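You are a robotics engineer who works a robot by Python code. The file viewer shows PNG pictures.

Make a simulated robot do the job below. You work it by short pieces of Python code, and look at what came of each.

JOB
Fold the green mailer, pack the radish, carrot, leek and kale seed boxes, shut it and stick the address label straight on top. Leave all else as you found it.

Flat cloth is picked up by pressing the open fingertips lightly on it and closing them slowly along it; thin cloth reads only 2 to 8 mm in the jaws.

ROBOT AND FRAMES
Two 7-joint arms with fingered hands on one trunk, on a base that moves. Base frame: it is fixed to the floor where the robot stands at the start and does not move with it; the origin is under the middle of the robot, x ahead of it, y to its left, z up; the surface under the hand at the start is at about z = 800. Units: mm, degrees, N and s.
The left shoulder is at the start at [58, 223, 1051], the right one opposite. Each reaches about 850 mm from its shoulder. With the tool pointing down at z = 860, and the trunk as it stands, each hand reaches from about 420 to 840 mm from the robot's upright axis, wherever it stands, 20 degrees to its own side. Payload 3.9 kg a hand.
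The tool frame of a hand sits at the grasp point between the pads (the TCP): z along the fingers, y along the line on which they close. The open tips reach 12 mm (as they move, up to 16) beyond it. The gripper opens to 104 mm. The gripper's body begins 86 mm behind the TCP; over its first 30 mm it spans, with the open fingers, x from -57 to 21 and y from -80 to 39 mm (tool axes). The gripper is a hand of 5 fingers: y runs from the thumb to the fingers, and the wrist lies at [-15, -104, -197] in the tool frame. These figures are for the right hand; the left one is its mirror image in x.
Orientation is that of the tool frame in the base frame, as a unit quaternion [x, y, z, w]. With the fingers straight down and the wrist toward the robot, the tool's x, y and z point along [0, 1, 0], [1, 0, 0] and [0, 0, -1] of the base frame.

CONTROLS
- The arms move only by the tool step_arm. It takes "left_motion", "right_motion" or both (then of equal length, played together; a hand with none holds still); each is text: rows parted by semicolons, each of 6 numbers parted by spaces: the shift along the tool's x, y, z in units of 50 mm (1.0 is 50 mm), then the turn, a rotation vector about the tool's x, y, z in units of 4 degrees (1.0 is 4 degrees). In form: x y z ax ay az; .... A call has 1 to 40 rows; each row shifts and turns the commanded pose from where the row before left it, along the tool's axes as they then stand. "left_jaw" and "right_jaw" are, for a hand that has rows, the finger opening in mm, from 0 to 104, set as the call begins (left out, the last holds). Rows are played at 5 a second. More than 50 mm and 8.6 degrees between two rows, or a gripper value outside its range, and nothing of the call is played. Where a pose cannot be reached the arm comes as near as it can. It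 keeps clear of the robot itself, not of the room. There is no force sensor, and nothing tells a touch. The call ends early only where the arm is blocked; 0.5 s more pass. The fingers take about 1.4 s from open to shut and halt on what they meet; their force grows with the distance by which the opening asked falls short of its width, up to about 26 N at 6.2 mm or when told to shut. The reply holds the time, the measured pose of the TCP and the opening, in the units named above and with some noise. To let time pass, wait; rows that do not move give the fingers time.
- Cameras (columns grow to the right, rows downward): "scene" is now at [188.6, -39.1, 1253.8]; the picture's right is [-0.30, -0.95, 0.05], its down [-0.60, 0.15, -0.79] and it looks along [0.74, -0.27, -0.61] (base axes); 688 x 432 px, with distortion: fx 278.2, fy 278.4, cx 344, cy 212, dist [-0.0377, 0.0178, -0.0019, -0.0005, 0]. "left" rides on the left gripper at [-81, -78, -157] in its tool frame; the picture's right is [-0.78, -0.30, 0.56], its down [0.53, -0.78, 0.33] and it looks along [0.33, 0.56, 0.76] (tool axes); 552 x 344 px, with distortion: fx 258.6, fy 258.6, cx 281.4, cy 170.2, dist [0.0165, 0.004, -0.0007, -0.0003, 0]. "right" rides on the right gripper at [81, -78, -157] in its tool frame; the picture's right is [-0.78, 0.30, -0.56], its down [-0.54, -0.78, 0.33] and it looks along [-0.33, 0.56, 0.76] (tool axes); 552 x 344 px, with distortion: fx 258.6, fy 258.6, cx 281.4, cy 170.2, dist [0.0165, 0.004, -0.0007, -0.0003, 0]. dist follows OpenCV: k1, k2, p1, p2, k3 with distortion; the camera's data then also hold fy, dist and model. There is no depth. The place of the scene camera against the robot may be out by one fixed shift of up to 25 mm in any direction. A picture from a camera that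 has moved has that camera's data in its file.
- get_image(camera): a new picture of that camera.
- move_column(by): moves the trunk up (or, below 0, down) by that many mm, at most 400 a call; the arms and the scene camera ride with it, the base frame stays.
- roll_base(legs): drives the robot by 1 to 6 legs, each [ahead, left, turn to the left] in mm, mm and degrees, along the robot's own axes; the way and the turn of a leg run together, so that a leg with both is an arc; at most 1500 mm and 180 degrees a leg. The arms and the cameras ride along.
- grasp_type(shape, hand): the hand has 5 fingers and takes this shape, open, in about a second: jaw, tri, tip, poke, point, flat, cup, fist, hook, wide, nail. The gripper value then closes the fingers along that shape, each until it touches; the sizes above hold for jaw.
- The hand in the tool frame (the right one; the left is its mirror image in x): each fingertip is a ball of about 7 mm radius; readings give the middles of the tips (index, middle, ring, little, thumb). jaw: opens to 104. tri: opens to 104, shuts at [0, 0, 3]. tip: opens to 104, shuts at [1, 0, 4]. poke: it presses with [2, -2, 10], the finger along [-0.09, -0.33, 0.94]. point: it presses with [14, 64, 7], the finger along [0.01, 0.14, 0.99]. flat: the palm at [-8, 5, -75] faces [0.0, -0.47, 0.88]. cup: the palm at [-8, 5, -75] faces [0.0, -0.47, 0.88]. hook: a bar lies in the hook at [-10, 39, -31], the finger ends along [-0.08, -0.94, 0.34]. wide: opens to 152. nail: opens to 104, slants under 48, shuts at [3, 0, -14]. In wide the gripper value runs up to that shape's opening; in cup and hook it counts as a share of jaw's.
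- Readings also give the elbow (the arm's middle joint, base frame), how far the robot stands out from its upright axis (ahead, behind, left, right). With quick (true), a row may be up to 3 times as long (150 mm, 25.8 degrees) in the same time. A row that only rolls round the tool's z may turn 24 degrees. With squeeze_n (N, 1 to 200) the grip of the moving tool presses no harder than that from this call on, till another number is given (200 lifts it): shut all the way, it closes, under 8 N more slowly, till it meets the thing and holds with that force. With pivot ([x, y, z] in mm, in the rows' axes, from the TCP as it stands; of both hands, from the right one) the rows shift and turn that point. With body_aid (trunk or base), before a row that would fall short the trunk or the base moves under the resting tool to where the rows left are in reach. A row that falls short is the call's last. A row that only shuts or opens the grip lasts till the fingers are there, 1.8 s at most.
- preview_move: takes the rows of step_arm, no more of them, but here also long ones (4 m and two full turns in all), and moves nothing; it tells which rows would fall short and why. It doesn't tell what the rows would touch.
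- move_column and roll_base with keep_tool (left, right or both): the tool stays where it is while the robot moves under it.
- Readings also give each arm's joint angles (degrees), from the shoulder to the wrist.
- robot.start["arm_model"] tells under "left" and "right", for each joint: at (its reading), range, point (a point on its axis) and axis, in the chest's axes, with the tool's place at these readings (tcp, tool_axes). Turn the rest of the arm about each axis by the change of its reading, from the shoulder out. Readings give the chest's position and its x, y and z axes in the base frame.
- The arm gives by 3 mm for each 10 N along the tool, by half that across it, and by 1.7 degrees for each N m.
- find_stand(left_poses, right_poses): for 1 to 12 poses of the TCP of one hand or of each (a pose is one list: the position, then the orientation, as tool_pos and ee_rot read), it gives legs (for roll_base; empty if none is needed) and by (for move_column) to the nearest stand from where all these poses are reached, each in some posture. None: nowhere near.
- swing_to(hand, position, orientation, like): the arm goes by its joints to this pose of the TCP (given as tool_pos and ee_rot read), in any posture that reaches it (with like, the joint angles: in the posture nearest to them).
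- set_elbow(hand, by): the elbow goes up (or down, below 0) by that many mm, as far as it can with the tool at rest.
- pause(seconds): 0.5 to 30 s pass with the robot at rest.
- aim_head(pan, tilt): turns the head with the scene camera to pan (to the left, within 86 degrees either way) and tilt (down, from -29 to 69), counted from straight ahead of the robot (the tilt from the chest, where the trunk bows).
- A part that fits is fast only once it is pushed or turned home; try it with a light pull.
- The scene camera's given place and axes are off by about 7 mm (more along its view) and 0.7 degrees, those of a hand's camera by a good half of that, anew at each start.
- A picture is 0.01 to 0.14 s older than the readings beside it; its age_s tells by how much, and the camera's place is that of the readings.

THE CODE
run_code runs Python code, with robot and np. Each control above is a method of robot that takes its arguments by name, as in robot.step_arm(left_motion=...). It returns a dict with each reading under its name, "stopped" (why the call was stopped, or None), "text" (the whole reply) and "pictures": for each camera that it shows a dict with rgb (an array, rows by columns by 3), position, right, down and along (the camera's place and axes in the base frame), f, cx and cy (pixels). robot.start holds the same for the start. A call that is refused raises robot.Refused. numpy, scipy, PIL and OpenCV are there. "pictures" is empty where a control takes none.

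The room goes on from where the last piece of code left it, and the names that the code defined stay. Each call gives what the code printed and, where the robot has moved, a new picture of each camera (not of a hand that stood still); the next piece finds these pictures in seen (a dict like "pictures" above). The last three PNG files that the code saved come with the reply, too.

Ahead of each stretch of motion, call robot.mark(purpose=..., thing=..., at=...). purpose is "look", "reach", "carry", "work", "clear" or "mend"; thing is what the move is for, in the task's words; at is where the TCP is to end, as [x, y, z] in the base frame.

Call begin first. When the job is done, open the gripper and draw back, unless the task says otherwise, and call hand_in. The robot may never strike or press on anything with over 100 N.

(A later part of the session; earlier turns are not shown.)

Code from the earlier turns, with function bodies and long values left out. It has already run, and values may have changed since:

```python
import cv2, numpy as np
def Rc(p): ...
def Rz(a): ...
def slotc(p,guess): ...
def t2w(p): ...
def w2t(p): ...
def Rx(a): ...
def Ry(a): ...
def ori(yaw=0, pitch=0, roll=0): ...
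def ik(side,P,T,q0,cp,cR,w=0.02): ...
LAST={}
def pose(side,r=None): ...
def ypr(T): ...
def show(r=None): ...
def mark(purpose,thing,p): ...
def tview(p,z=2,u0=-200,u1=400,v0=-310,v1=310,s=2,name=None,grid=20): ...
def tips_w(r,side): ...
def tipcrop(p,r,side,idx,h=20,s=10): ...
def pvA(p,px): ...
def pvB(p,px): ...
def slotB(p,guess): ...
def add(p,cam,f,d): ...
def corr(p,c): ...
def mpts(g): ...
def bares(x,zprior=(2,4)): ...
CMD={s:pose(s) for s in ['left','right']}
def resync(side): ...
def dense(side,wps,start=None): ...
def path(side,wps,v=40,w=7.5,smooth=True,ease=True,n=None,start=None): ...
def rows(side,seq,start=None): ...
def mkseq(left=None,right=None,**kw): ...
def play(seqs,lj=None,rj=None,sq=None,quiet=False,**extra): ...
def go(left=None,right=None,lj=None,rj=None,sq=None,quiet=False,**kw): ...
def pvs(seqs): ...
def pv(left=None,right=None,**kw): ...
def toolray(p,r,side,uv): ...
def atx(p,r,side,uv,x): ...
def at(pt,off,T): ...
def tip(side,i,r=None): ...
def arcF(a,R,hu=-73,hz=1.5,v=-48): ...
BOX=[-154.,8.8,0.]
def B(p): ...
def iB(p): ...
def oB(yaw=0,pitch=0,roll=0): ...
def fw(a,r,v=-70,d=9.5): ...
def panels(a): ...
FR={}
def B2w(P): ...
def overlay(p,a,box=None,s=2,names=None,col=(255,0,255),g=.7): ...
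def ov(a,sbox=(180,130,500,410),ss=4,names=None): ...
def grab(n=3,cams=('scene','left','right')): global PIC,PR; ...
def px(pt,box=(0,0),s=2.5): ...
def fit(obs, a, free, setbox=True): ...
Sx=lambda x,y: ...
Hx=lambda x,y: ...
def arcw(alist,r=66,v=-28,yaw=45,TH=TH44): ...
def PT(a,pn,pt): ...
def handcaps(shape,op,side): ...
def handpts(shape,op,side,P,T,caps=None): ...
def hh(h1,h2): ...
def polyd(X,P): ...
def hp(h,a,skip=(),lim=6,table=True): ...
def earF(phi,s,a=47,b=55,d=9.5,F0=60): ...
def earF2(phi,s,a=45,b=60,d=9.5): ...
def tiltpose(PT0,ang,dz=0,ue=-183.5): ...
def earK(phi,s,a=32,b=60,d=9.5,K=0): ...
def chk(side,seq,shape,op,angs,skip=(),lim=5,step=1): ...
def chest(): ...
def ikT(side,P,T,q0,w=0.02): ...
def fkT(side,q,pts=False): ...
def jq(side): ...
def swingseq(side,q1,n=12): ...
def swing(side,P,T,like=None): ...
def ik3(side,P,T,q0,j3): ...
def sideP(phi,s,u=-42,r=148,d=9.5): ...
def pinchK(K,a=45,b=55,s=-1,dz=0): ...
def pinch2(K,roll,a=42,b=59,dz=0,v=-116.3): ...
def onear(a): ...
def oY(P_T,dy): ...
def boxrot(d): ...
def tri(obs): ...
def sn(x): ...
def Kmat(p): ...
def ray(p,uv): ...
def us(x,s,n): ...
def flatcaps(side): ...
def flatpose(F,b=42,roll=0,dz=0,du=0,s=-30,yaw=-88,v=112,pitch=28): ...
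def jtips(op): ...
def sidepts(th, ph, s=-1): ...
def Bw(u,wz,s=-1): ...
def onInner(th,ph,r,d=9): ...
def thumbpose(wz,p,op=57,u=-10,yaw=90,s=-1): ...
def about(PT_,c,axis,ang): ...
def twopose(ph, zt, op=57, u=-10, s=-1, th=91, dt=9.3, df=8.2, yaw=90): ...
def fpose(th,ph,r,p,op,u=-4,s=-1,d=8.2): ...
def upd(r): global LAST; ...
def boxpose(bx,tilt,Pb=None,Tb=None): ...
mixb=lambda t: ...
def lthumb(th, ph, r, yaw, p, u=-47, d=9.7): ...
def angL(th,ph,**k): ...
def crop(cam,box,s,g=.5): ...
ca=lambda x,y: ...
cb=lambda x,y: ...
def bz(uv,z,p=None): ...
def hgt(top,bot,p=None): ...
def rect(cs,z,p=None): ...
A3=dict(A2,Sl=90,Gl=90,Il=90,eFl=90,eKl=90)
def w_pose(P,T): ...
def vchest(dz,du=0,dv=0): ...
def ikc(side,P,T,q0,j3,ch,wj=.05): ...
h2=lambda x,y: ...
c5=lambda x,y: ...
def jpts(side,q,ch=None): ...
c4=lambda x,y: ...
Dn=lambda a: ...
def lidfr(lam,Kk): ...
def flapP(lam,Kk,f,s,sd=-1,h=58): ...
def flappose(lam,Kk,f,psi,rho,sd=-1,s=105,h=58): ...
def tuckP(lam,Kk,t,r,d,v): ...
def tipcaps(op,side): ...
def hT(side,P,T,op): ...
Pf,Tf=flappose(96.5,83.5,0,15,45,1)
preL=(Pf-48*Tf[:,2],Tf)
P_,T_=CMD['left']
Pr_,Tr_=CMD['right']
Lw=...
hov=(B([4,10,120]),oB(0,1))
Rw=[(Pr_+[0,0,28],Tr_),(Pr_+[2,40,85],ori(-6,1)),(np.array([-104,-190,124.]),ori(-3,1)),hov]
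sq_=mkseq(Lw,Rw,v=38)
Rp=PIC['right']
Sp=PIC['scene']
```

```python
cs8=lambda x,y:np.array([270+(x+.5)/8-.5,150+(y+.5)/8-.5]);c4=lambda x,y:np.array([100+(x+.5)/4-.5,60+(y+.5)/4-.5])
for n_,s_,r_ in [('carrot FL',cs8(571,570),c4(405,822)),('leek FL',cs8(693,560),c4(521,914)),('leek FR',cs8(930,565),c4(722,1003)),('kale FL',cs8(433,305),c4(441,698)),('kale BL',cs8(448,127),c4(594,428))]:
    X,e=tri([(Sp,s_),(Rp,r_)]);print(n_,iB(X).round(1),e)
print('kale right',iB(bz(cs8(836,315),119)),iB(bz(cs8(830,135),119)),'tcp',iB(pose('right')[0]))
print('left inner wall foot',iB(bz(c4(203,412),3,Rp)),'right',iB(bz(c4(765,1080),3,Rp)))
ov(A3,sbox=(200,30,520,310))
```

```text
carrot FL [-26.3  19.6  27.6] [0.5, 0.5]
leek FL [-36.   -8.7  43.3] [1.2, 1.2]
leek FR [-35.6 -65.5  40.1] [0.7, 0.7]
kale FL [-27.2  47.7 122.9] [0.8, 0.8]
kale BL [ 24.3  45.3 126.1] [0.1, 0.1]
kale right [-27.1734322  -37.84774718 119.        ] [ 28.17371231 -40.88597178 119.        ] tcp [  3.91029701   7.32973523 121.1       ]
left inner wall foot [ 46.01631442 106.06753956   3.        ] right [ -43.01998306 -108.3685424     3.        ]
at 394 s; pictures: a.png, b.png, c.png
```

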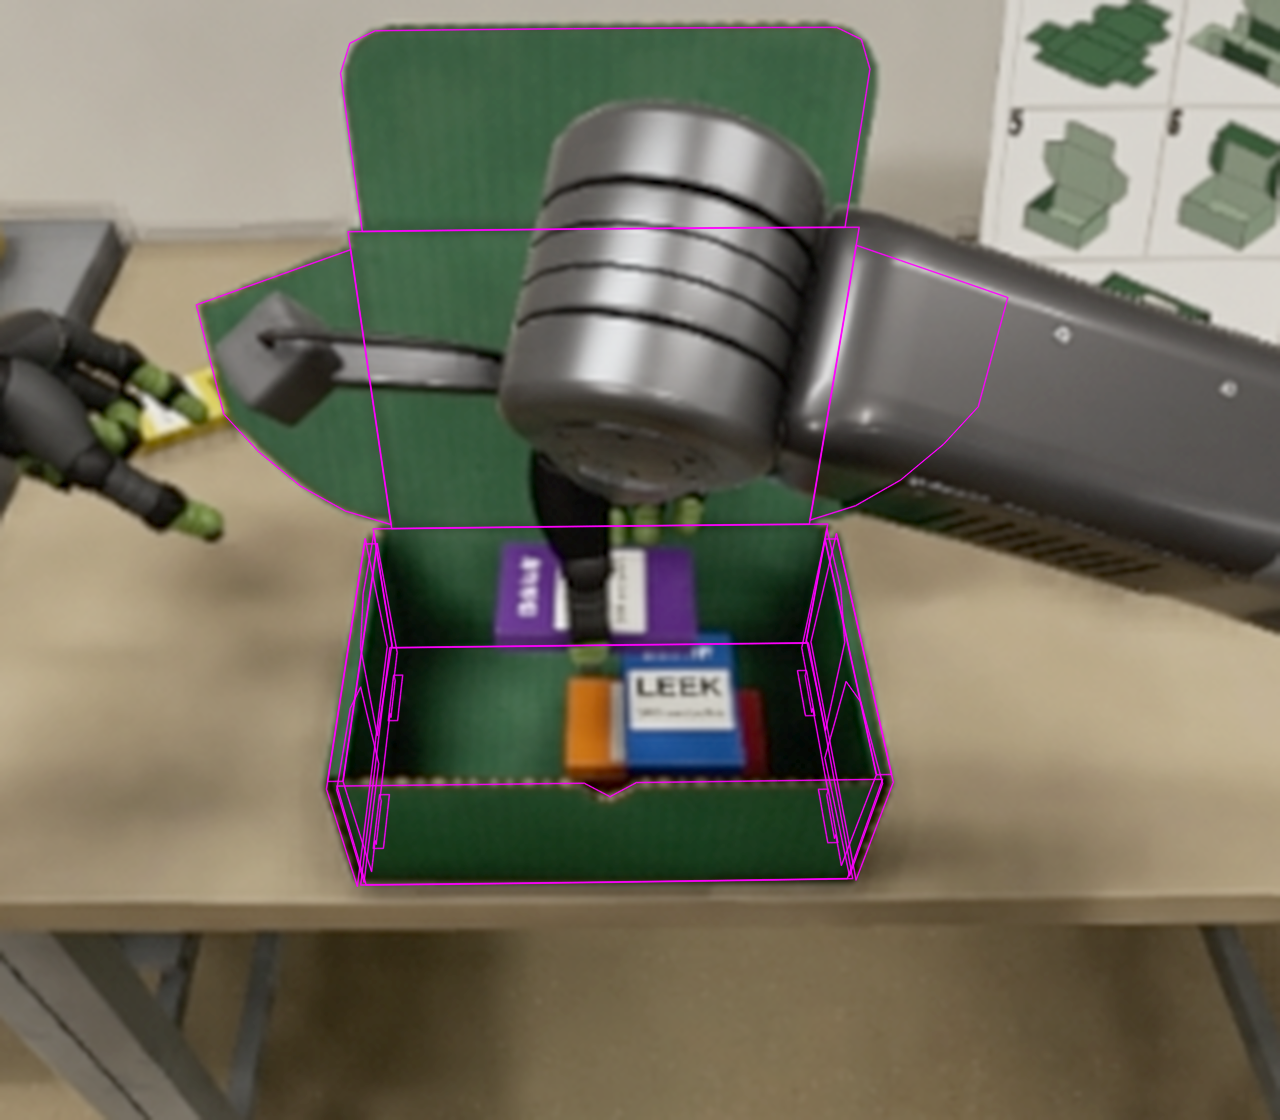

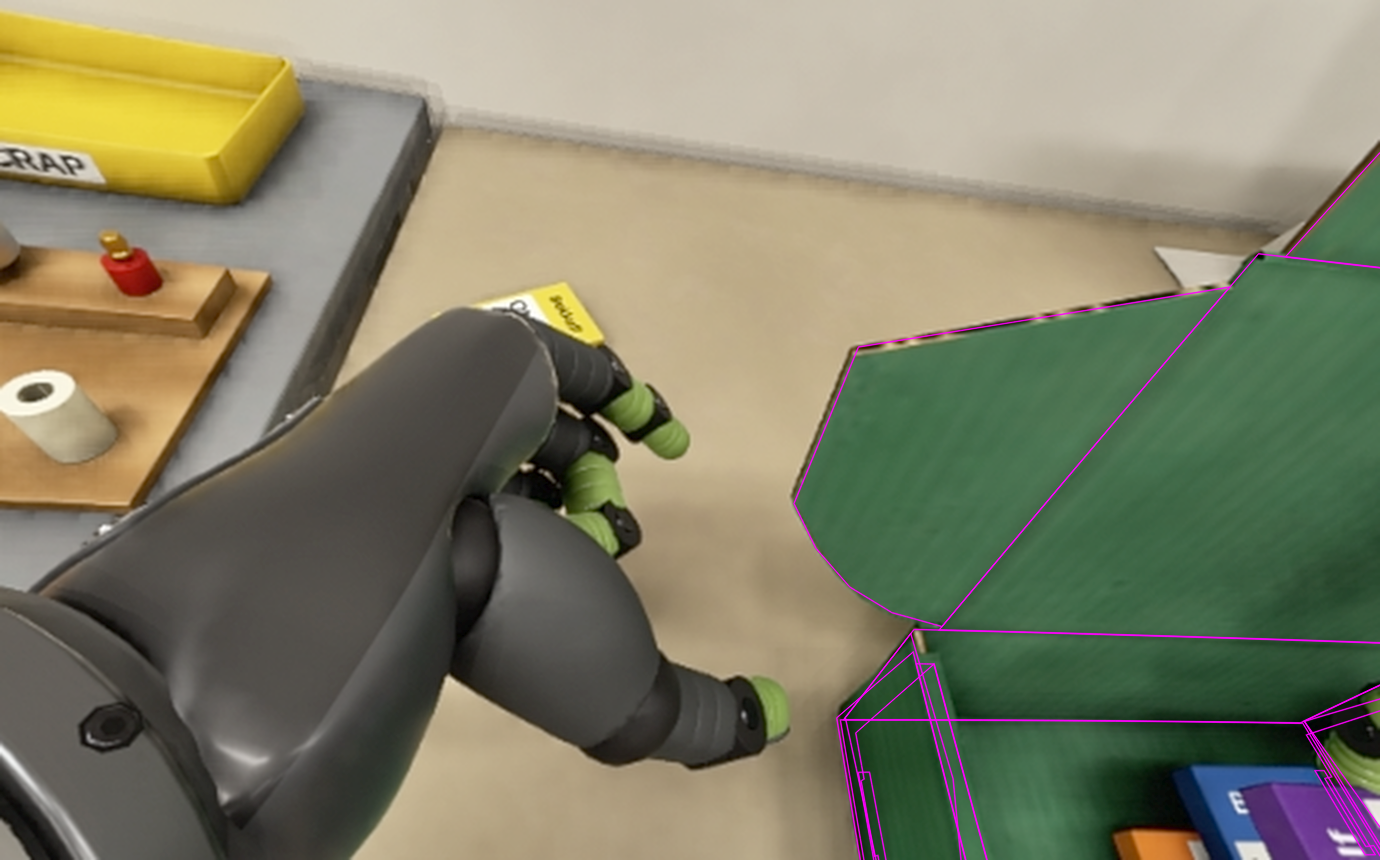

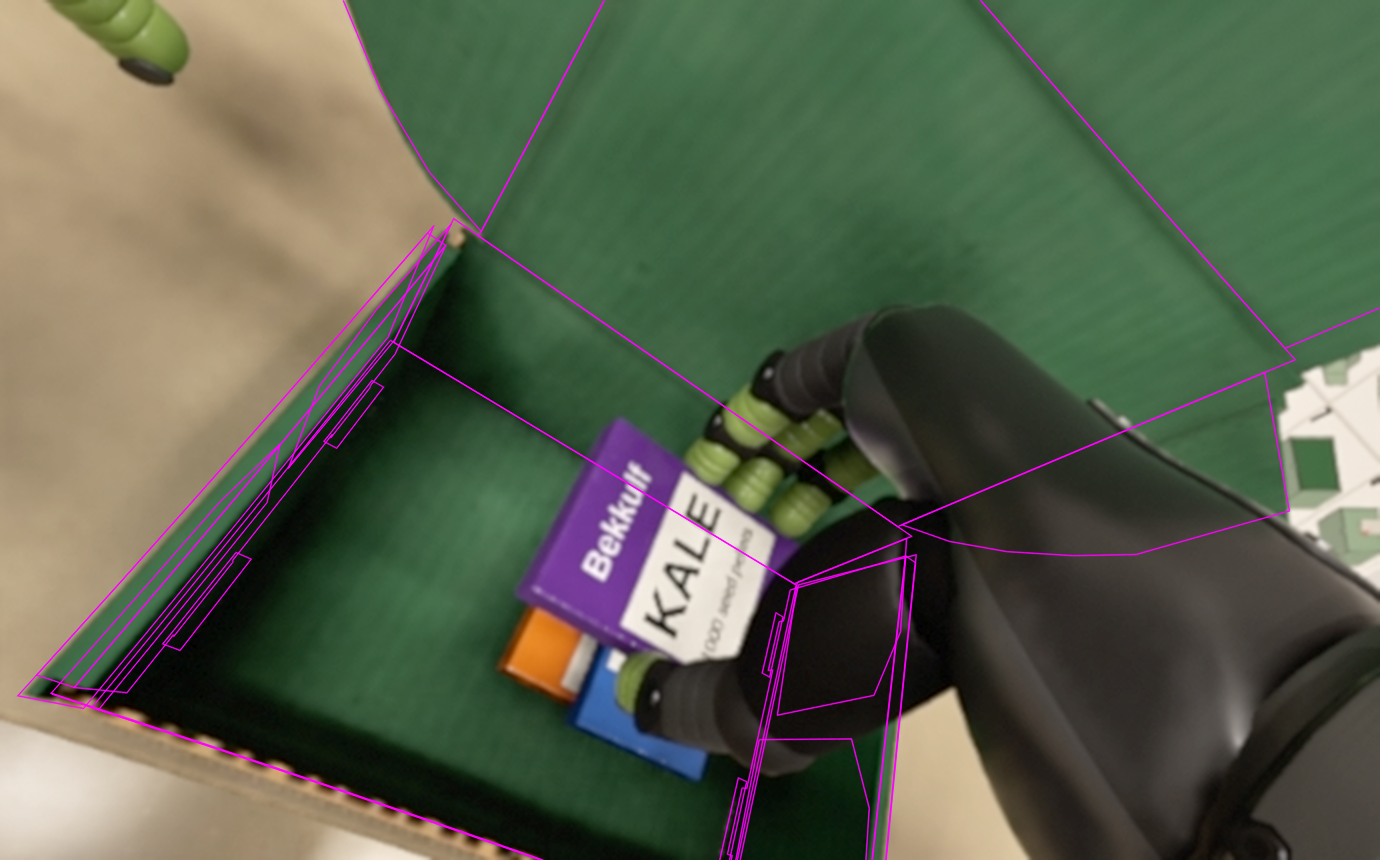

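```python
off=pose('right')[0]-CMD['right'][0]
Pput=B([8,-32.5,55.5]);Tput=oB(0,1)
mark('carry','kale seed box',Pput)
go(right=[(Pput-off+[0,8,40],Tput),(Pput-off+[0,0,14],Tput),(Pput-off,Tput)],v=16)
print(iB(pose('right')[0]))
```

```text
right [-86.  -53.8  54.1] [-0.1  1.3  0.3] err [ 2.9 -1.  -0.3] [ 0.3 -0.3 -0.1] w 46.3 q [80, 27, -76, 111, 40, -92, 76]
[ 10.98555478 -30.84343241  54.1       ]
at 396 s; pictures: scene, right
```

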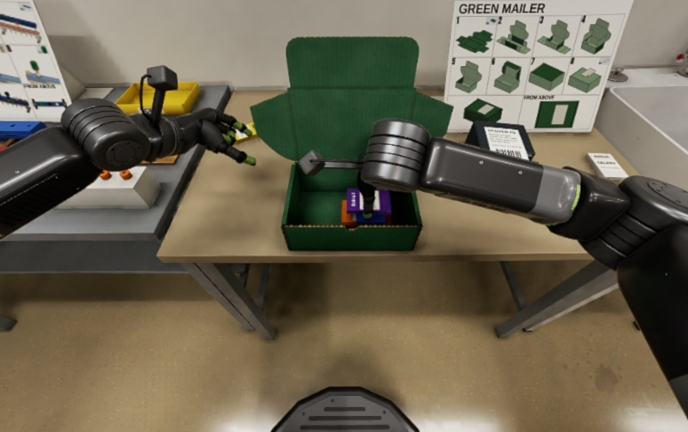

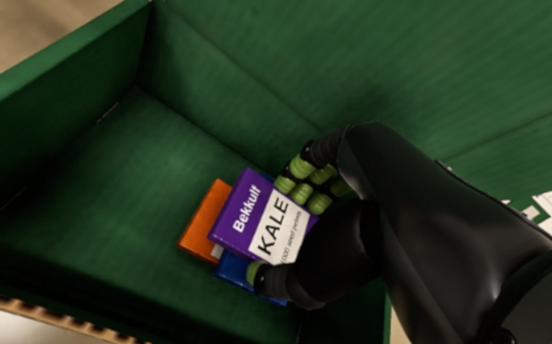

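```python
Pf,TfR=flappose(96.5,83.5,0,15,45,-1);preR=(Pf-48*TfR[:,2],TfR)
P_,T_=CMD['right']
Rw=[(P_+[0,0,30],T_),(P_+[-3,-14,62],T_),(np.array([-92,-160,132.]),ori(-4,1,12)),(np.array([-62,-216,130.]),ori(-11,0,32)),(preR[0]-[0,0,100],TfR)]
seq=[(P_+[0,0,.5],T_),(P_+[0,0,1.5],T_)];seq+=path('right',Rw,v=36,start=seq[-1])
pvs({'right':seq});chk('right',seq,'jaw',68,A3,lim=8)
mark('reach','green mailer: lid flaps',Pf)
play({'right':seq},rj=68,sq=200)
upd(robot.grasp_type(shape='tip',hand='right'))
for dz in (0,25,50,75,100): print(dz,hp(hT('right',preR[0]-[0,0,100-dz],TfR,104),A3,lim=15))
upd(robot.move_column(by=100));resync('left');resync('right');show()
grab(4);ov(A3,sbox=(200,90,520,370));Sp=PIC['scene'];Rp=PIC['right'];Lp=PIC['left']
```

```text
13 rows: every row is in reach
right fingertips at the last pose, as now bent (base frame): [[576.0, -300.0, 924.0], [570.0, -309.0, 913.0], [562.0, -322.0, 904.0], [547.0, -335.0, 902.0], [519.0, -268.0, 921.0]]
right [  -9.1 -222.8  122.7] [-15.2   0.1  45. ] err [-0.1  0.4  0.5] [ 0.  -0.1 -0.2] w 70.1 q [62, 60, -51, 104, 66, -47, 71]
0 {}
25 {}
50 {}
75 {}
100 {}
left [ -7.9 175.6 221.8] [ 15.   -0.  -45.1] tip 74.2 q [51, 46, -39, 100, 57, -56, 68] elb [-391.  446.  248.]
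right [  -7.5 -222.2  221.4] [-15.2  -0.2  45.2] tip 98.2 q [48, 47, -33, 97, 62, -57, 60] elb [-406. -458.  246.]
at 403 s; pictures: scene, right, left, a.png, b.png, c.png
```

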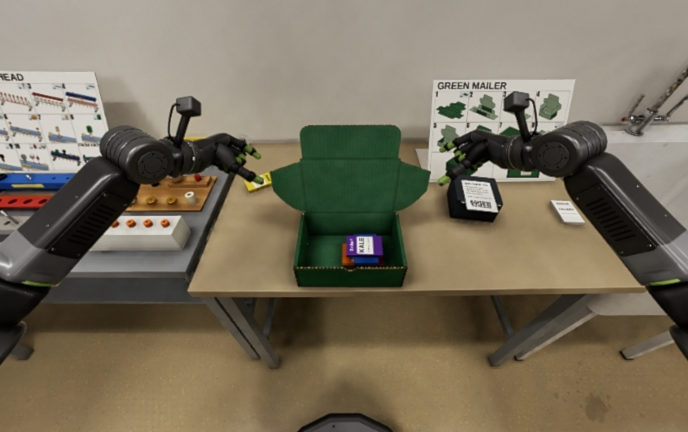

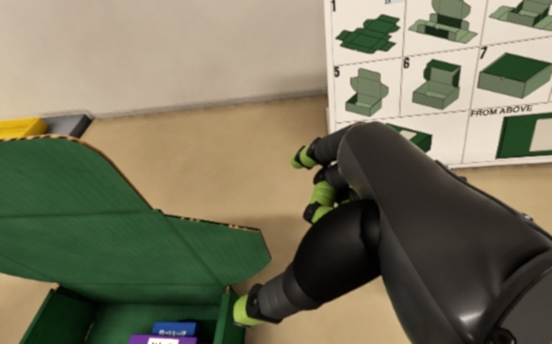

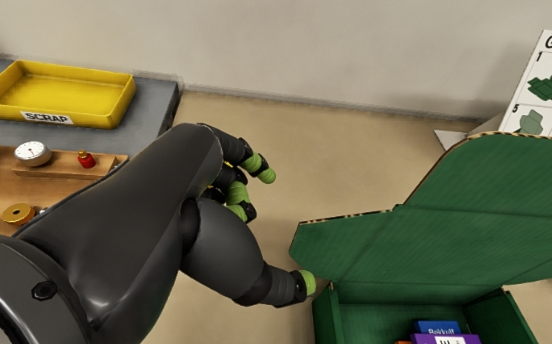

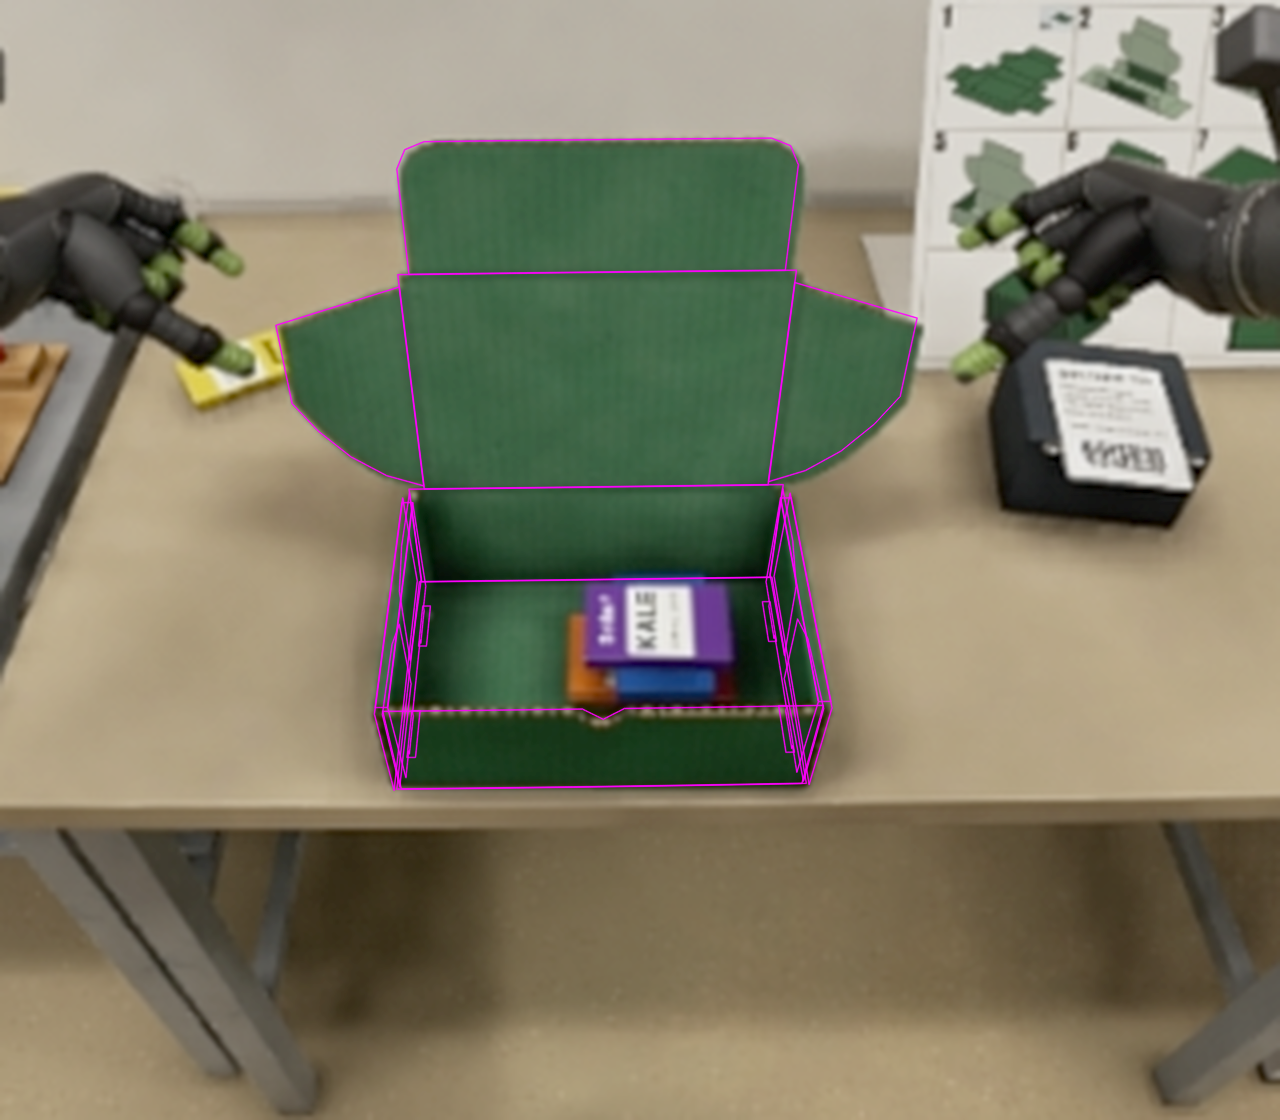

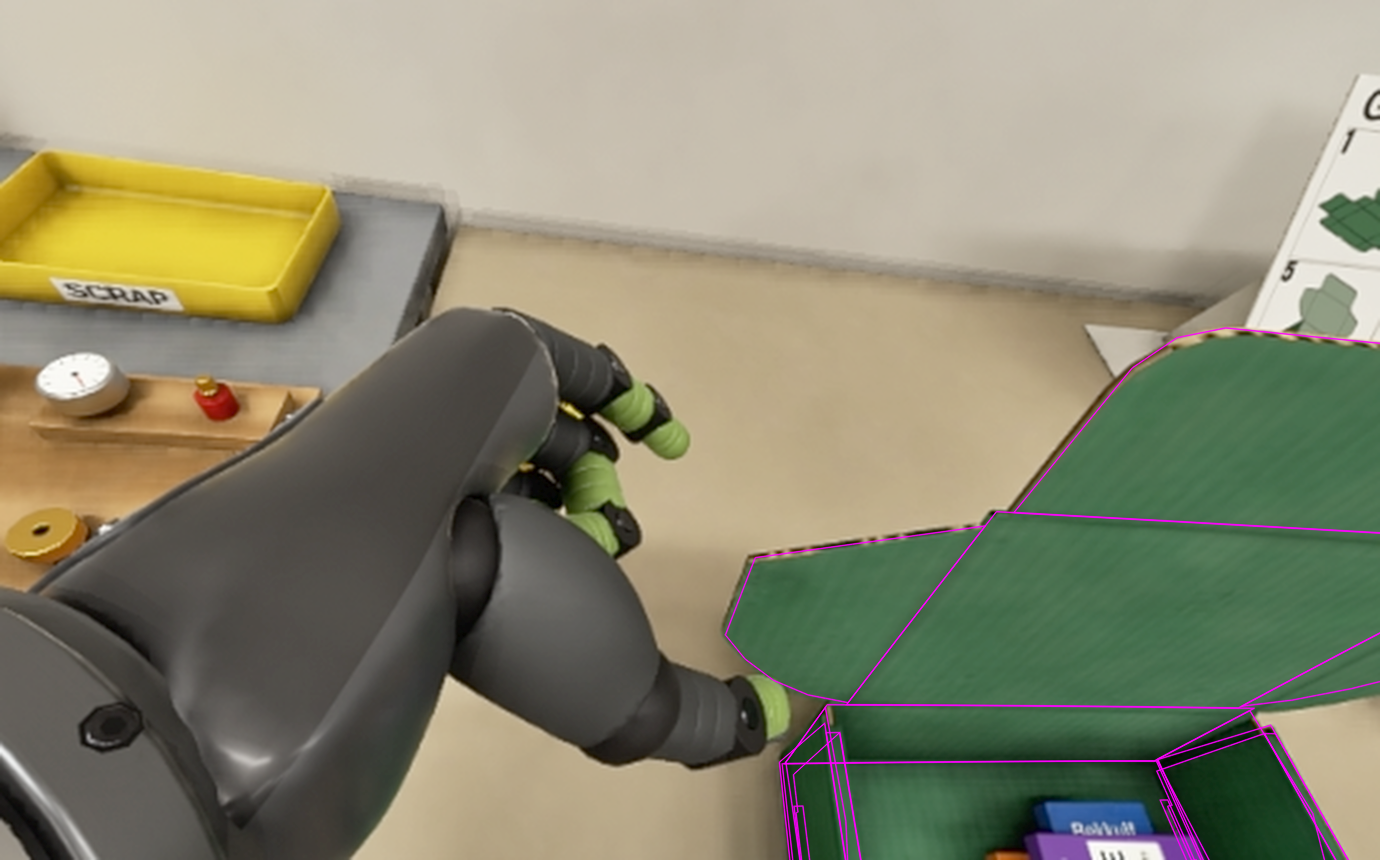

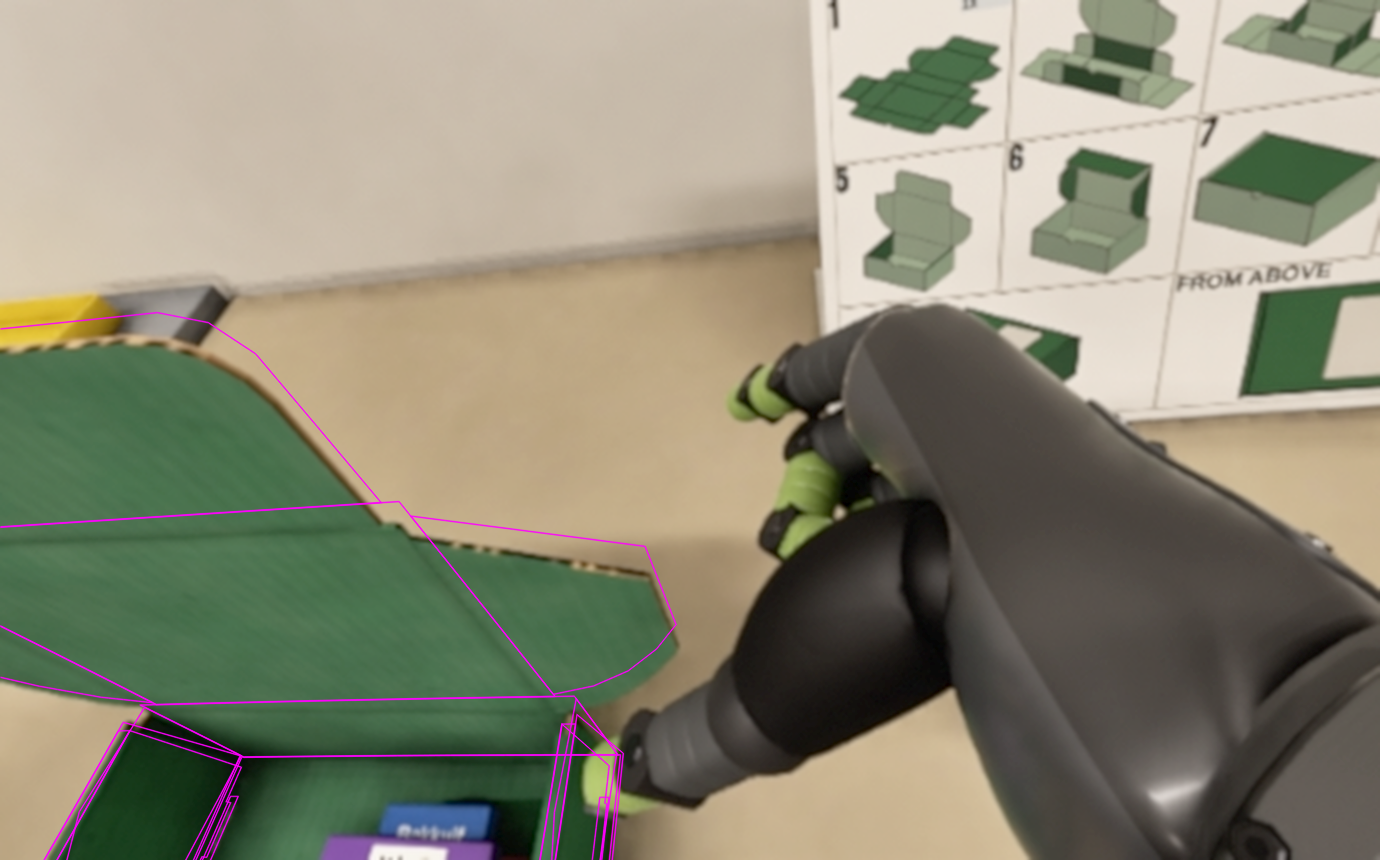

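```python
S2=lambda x,y:np.array([200+(x+.5)/4-.5,90+(y+.5)/4-.5])
obs=[('left','fl',(276,178),Hx(750,556)),('left','fl',(223,178),Hx(724,635)),('left','L',(306.5,107),Hx(995,512)),('left','K',(157,116.5),Hx(830,706)),
('right','fr',(276,-178),Hx(651,577)),('right','fr',(223,-178),Hx(679,647)),('right','L',(306.5,-107),Hx(399,524)),('right','K',(157,-116.5),Hx(574,712)),('right','K',(157,116.5),Hx(148,708)),
('scene','base',(-77.5,120),S2(397,790)),('scene','base',(-77.5,-120),S2(809,786)),('scene','fl',(276,178),S2(277,325)),('scene','fr',(276,-178),S2(922,326)),('scene','L',(306.5,107),S2(399,274)),('scene','L',(306.5,-107),S2(802,275))]
A3=fit(obs,A3,['u','v','a','K','L'])
print(BOX,A3)
for n_,l_,r_ in [('L tl',Hx(995,512),None)]: pass
print('fl',tri([(Lp,Hx(750,556)),(Sp,S2(277,325))]),B(FR['fl'][0]@[276,178,0]+FR['fl'][1]))
print('fr',tri([(Rp,Hx(651,577)),(Sp,S2(922,326))]),B(FR['fr'][0]@[276,-178,0]+FR['fr'][1]))
print({k:panels(dict(A3,fl=90,fr=90,T=60))[k].round(0).tolist() for k in ('fl','T')})
ov(A3,sbox=(200,90,520,370))
```

```text
{'u': -99.6, 'v': -22.0, 'a': -1.6, 'K': 84.6, 'L': -1.1} res [ 3.9 -0.3  2.  -0.9  3.1  1.1 -0.   0.2 -1.7 -2.3 -0.5  0.2 -1.3 -1.2 -0.1  0.2 -3.  -0.6 -2.4 -0.2 -0.9  1.9  0.4 -0.3  0.3  0.4  0.3  0.3 -0.2  0.6]
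[-99.55673214257138, -21.985134231325965, -1.5740309812779854] {'F': 90.8, 'eFl': 90, 'eFr': 91, 'eKl': 90, 'eKr': 91, 'Sr': 90, 'Gr': 90, 'Ir': 90, 'K': 84.61569174137045, 'L': -1.1266783863450558, 'roll': 0, 'Sl': 90, 'Gl': 90, 'Il': 90}
fl (array([  4.33258344, 155.39674534, 197.33629785]), [0.7, 0.7]) [  2.84348921 153.2682071  199.87727544]
fr (array([  -7.53687174, -202.89747351,  199.86966468]), [1.6, 1.6]) [  -6.93532089 -202.5974626   199.87727544]
{'fl': [[84.0, 107.0, 84.0], [63.0, 107.0, 95.0], [45.0, 107.0, 112.0], [31.0, 107.0, 134.0], [21.0, 107.0, 155.0], [27.0, 107.0, 208.0], [100.0, 107.0, 223.0]], 'T': [[101.0, -101.0, 230.0], [53.0, -101.0, 266.0], [45.0, -96.0, 272.0], [42.0, -86.0, 274.0], [42.0, 86.0, 274.0], [45.0, 96.0, 272.0], [53.0, 101.0, 266.0], [101.0, 101.0, 230.0]]}
at 403 s; pictures: a.png, b.png, c.png
```

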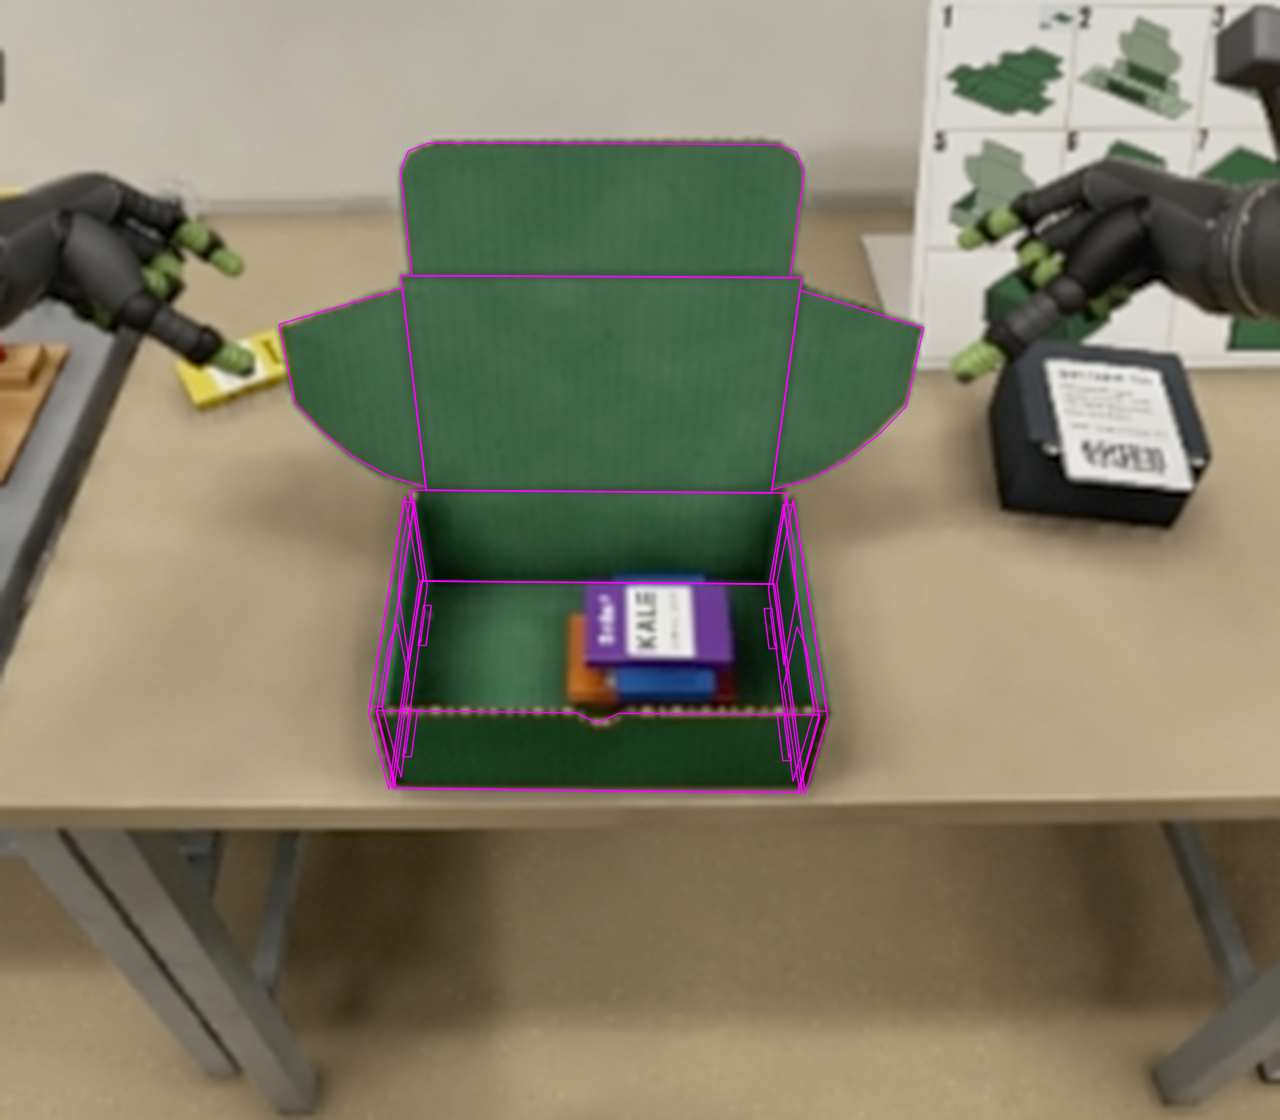

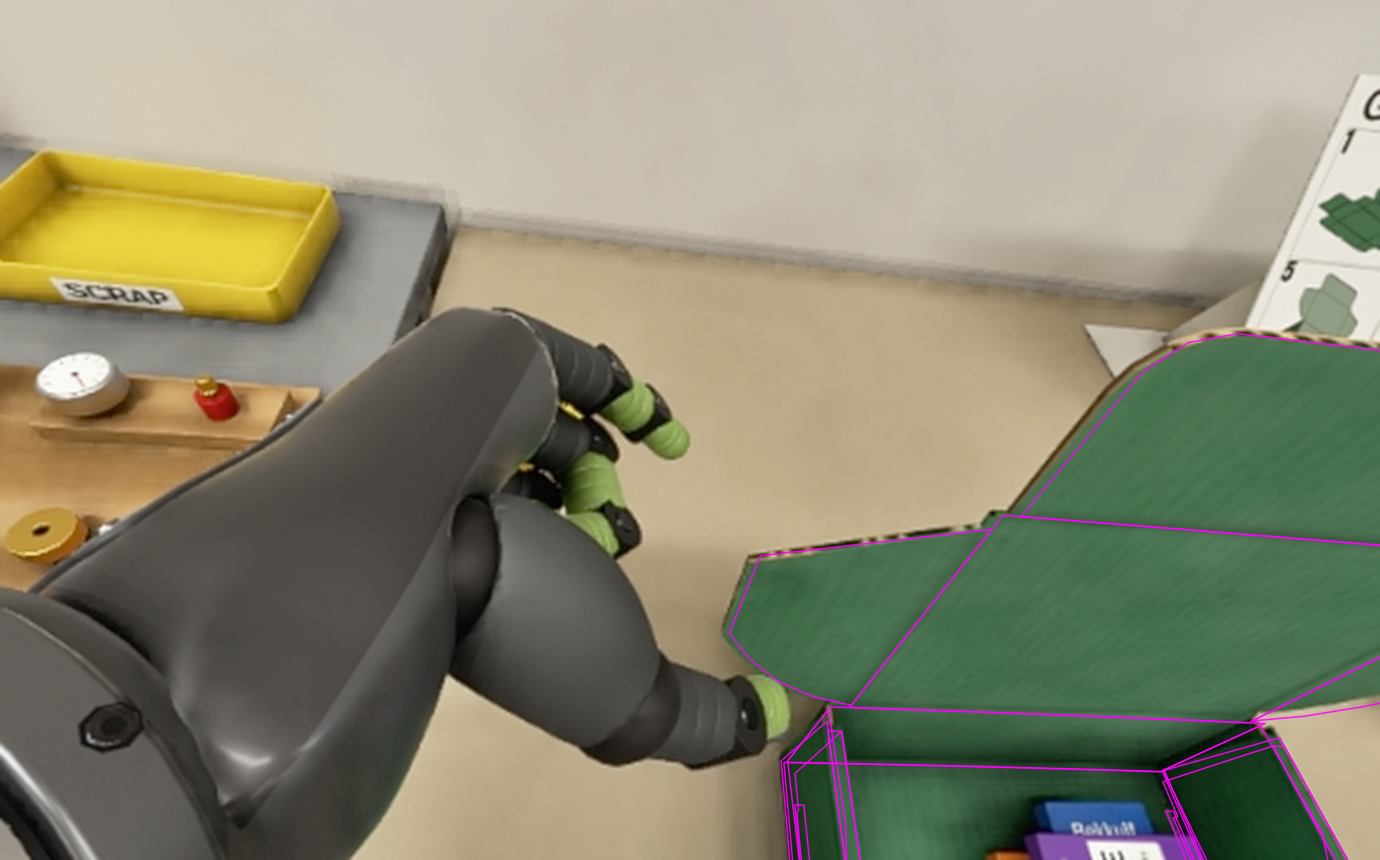

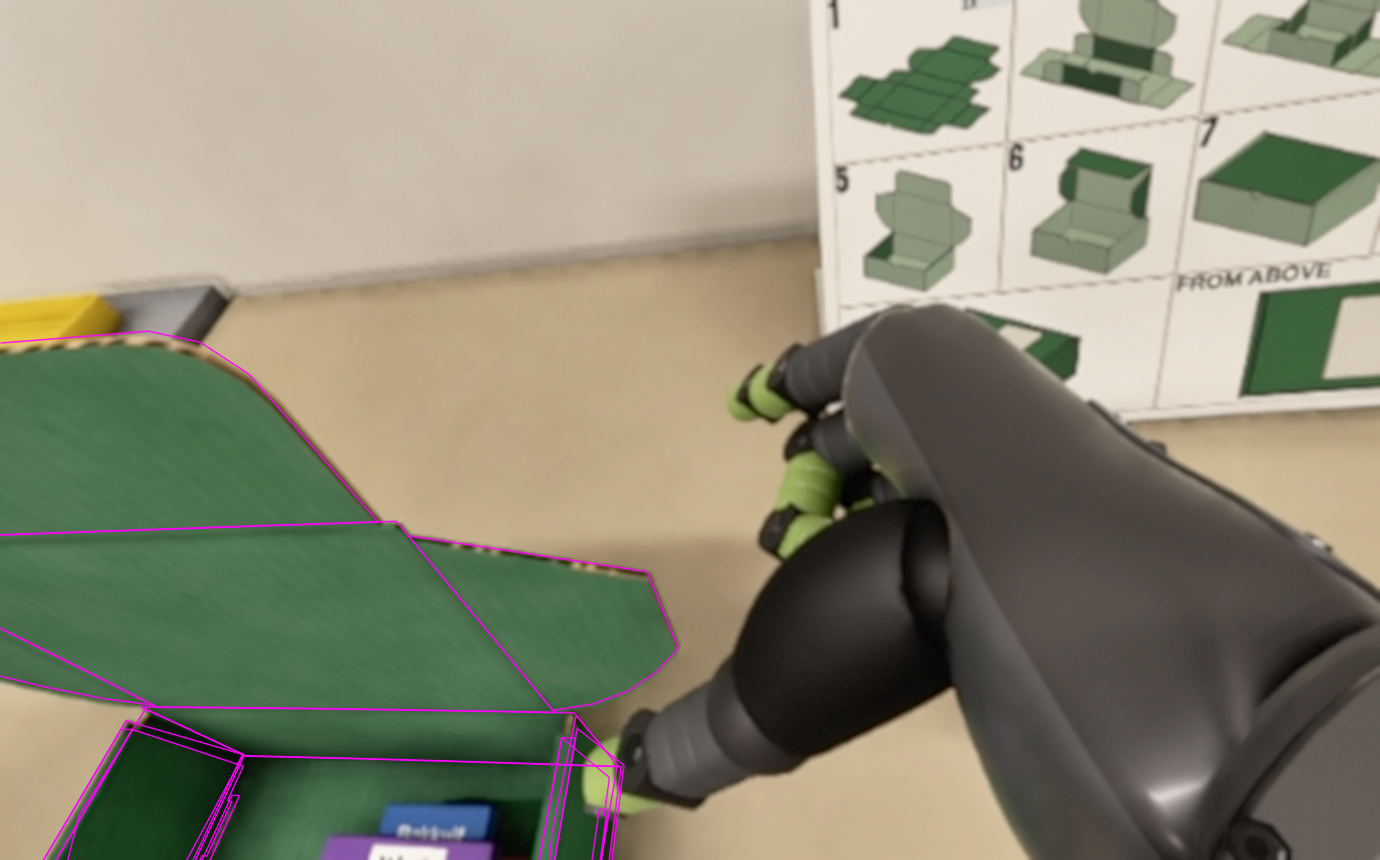

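```python
BOX[:]=[-99.2,-22.1,-1.2]
def angLid(lam,Kk,f,t=0): return dict(A3,K=Kk,L=180-Kk-lam,fl=f,fr=f,T=t)
FS=[(96.5,84.6,0,15),(95.5,84.6,12,22),(94.5,84.6,28,32),(93.5,84.6,46,43),(92.5,84.6,64,52),(91,84.6,82,59),(88,84.6,101,62),(76,84.8,101,62),(64,85,101,62),(52,85,101,62),(38,85.3,101,62)]
fp=lambda s_,sd: flappose(s_[0],s_[1],s_[2],s_[3],46,sd,s=103,h=54)
for s_ in FS:
    a,b=fp(s_,1),fp(s_,-1);hl=hT('left',*a,4);hr=hT('right',*b,4)
    print(s_,iB(b[0]).round(0),hh(hl,hr),hp(hr,angLid(*s_[:3]),lim=8))
pv([fp(s_,1) for s_ in FS],[fp(s_,-1) for s_ in FS],v=14,w=5)
```

```text
(96.5, 84.6, 0, 15) [  95. -163.  186.] (301, 'thT', 'thT') {('idxT', 'fr'): 1, ('thT', 'fr'): 0}
(95.5, 84.6, 12, 22) [  82. -162.  188.] (297, 'thT', 'thT') {('idxT', 'fr'): 1, ('thT', 'fr'): 0}
(94.5, 84.6, 28, 32) [  66. -157.  189.] (279, 'cam', 'cam') {('idxT', 'fr'): 1, ('thT', 'fr'): 0}
(93.5, 84.6, 46, 43) [  50. -146.  189.] (219, 'cam', 'cam') {('idxT', 'fr'): 1, ('thT', 'fr'): 0}
(92.5, 84.6, 64, 52) [  38. -132.  189.] (159, 'cam', 'cam') {('idxT', 'fr'): 1, ('thT', 'fr'): 0}
(91, 84.6, 82, 59) [  30. -116.  188.] (103, 'cam', 'cam') {('idxT', 'fr'): 0, ('thT', 'fr'): -1}
(88, 84.6, 101, 62) [ 25. -98. 185.] (55, 'wrist', 'wrist') {('idxT', 'fr'): -1, ('th', 'fr'): 4, ('thT', 'fr'): -2}
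(76, 84.8, 101, 62) [  5. -98. 171.] (55, 'wrist', 'wrist') {('idxT', 'fr'): -1, ('th', 'fr'): 3, ('thT', 'fr'): -2}
(64, 85, 101, 62) [-12. -98. 153.] (55, 'wrist', 'wrist') {('idxT', 'fr'): -1, ('th', 'fr'): 4, ('thT', 'fr'): -2}
(52, 85, 101, 62) [-24. -98. 133.] (55, 'wrist', 'wrist') {('idxT', 'fr'): -1, ('th', 'fr'): 6, ('thT', 'fr'): -2}
(38, 85.3, 101, 62) [-33. -98. 106.] (55, 'wrist', 'wrist') {('idxT', 'fr'): -1, ('th', 'fr'): 7, ('thT', 'fr'): -2}
23 rows: every row is in reach
left fingertips at the last pose, as now bent (base frame): [[560.0, 61.0, 903.0], [495.0, 60.0, 932.0], [481.0, 71.0, 927.0], [472.0, 80.0, 922.0], [494.0, 1.0, 903.0]]
right fingertips at the last pose, as now bent (base frame): [[470.0, -211.0, 905.0], [419.0, -156.0, 933.0], [402.0, -156.0, 927.0], [389.0, -157.0, 923.0], [452.0, -95.0, 905.0]]
at 403 s; pictures: scene
```

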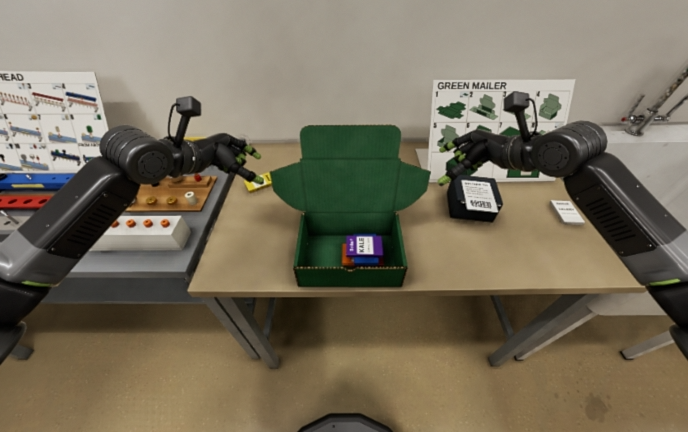

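```python
mark('reach','green mailer: lid flaps',fp(FS[0],-1)[0])
go([fp(FS[0],1)],[fp(FS[0],-1)],lj=30,rj=30,v=13,n=5)
go([CMD['left']],[CMD['right']],lj=0,rj=0,sq=10,n=1)
print(LAST['left_fingertips'],LAST['right_fingertips'])
grab(3);ov(angLid(96.5,84.6,0),sbox=(200,90,520,370))
```

```text
left [ -1.4 139.7 185.9] [ 13.9   0.2 -46. ] err [-0.7  0.4 -0.5] [ 0.  -0.2  0.1] w 28.3 q [48, 41, -41, 97, 52, -52, 69]
right [  -9.1 -188.3  187.4] [-16.2   0.4  45.8] err [-1.5 -0.8  1. ] [-0.4 -0.4 -0. ] w 29.7 q [44, 44, -34, 99, 53, -54, 66]
left [ -1.4 139.9 185.5] [ 13.9   0.  -46.1] err [-0.7  0.6 -0.9] [-0.1 -0.1  0.1] w 0.1 q [48, 41, -41, 97, 52, -52, 69]
right [  -9.4 -189.2  186.7] [-16.1   0.3  45.7] err [-1.8 -1.8  0.3] [-0.4 -0.2  0.1] w 0.0 q [44, 44, -34, 99, 53, -54, 66]
[[-3.1, 3.1, 4.5], [8.7, -4.1, -48.7], [25.5, -7.4, -58.4], [35.6, -8.6, -64.2], [-1.0, -10.5, 3.3]] [[2.3, 4.8, 5.0], [-9.1, -3.4, -50.5], [-24.6, -6.9, -57.4], [-36.4, -7.7, -64.8], [0.0, -7.3, 2.2]]
at 408 s; pictures: scene, right, left, a.png, b.png, c.png
```

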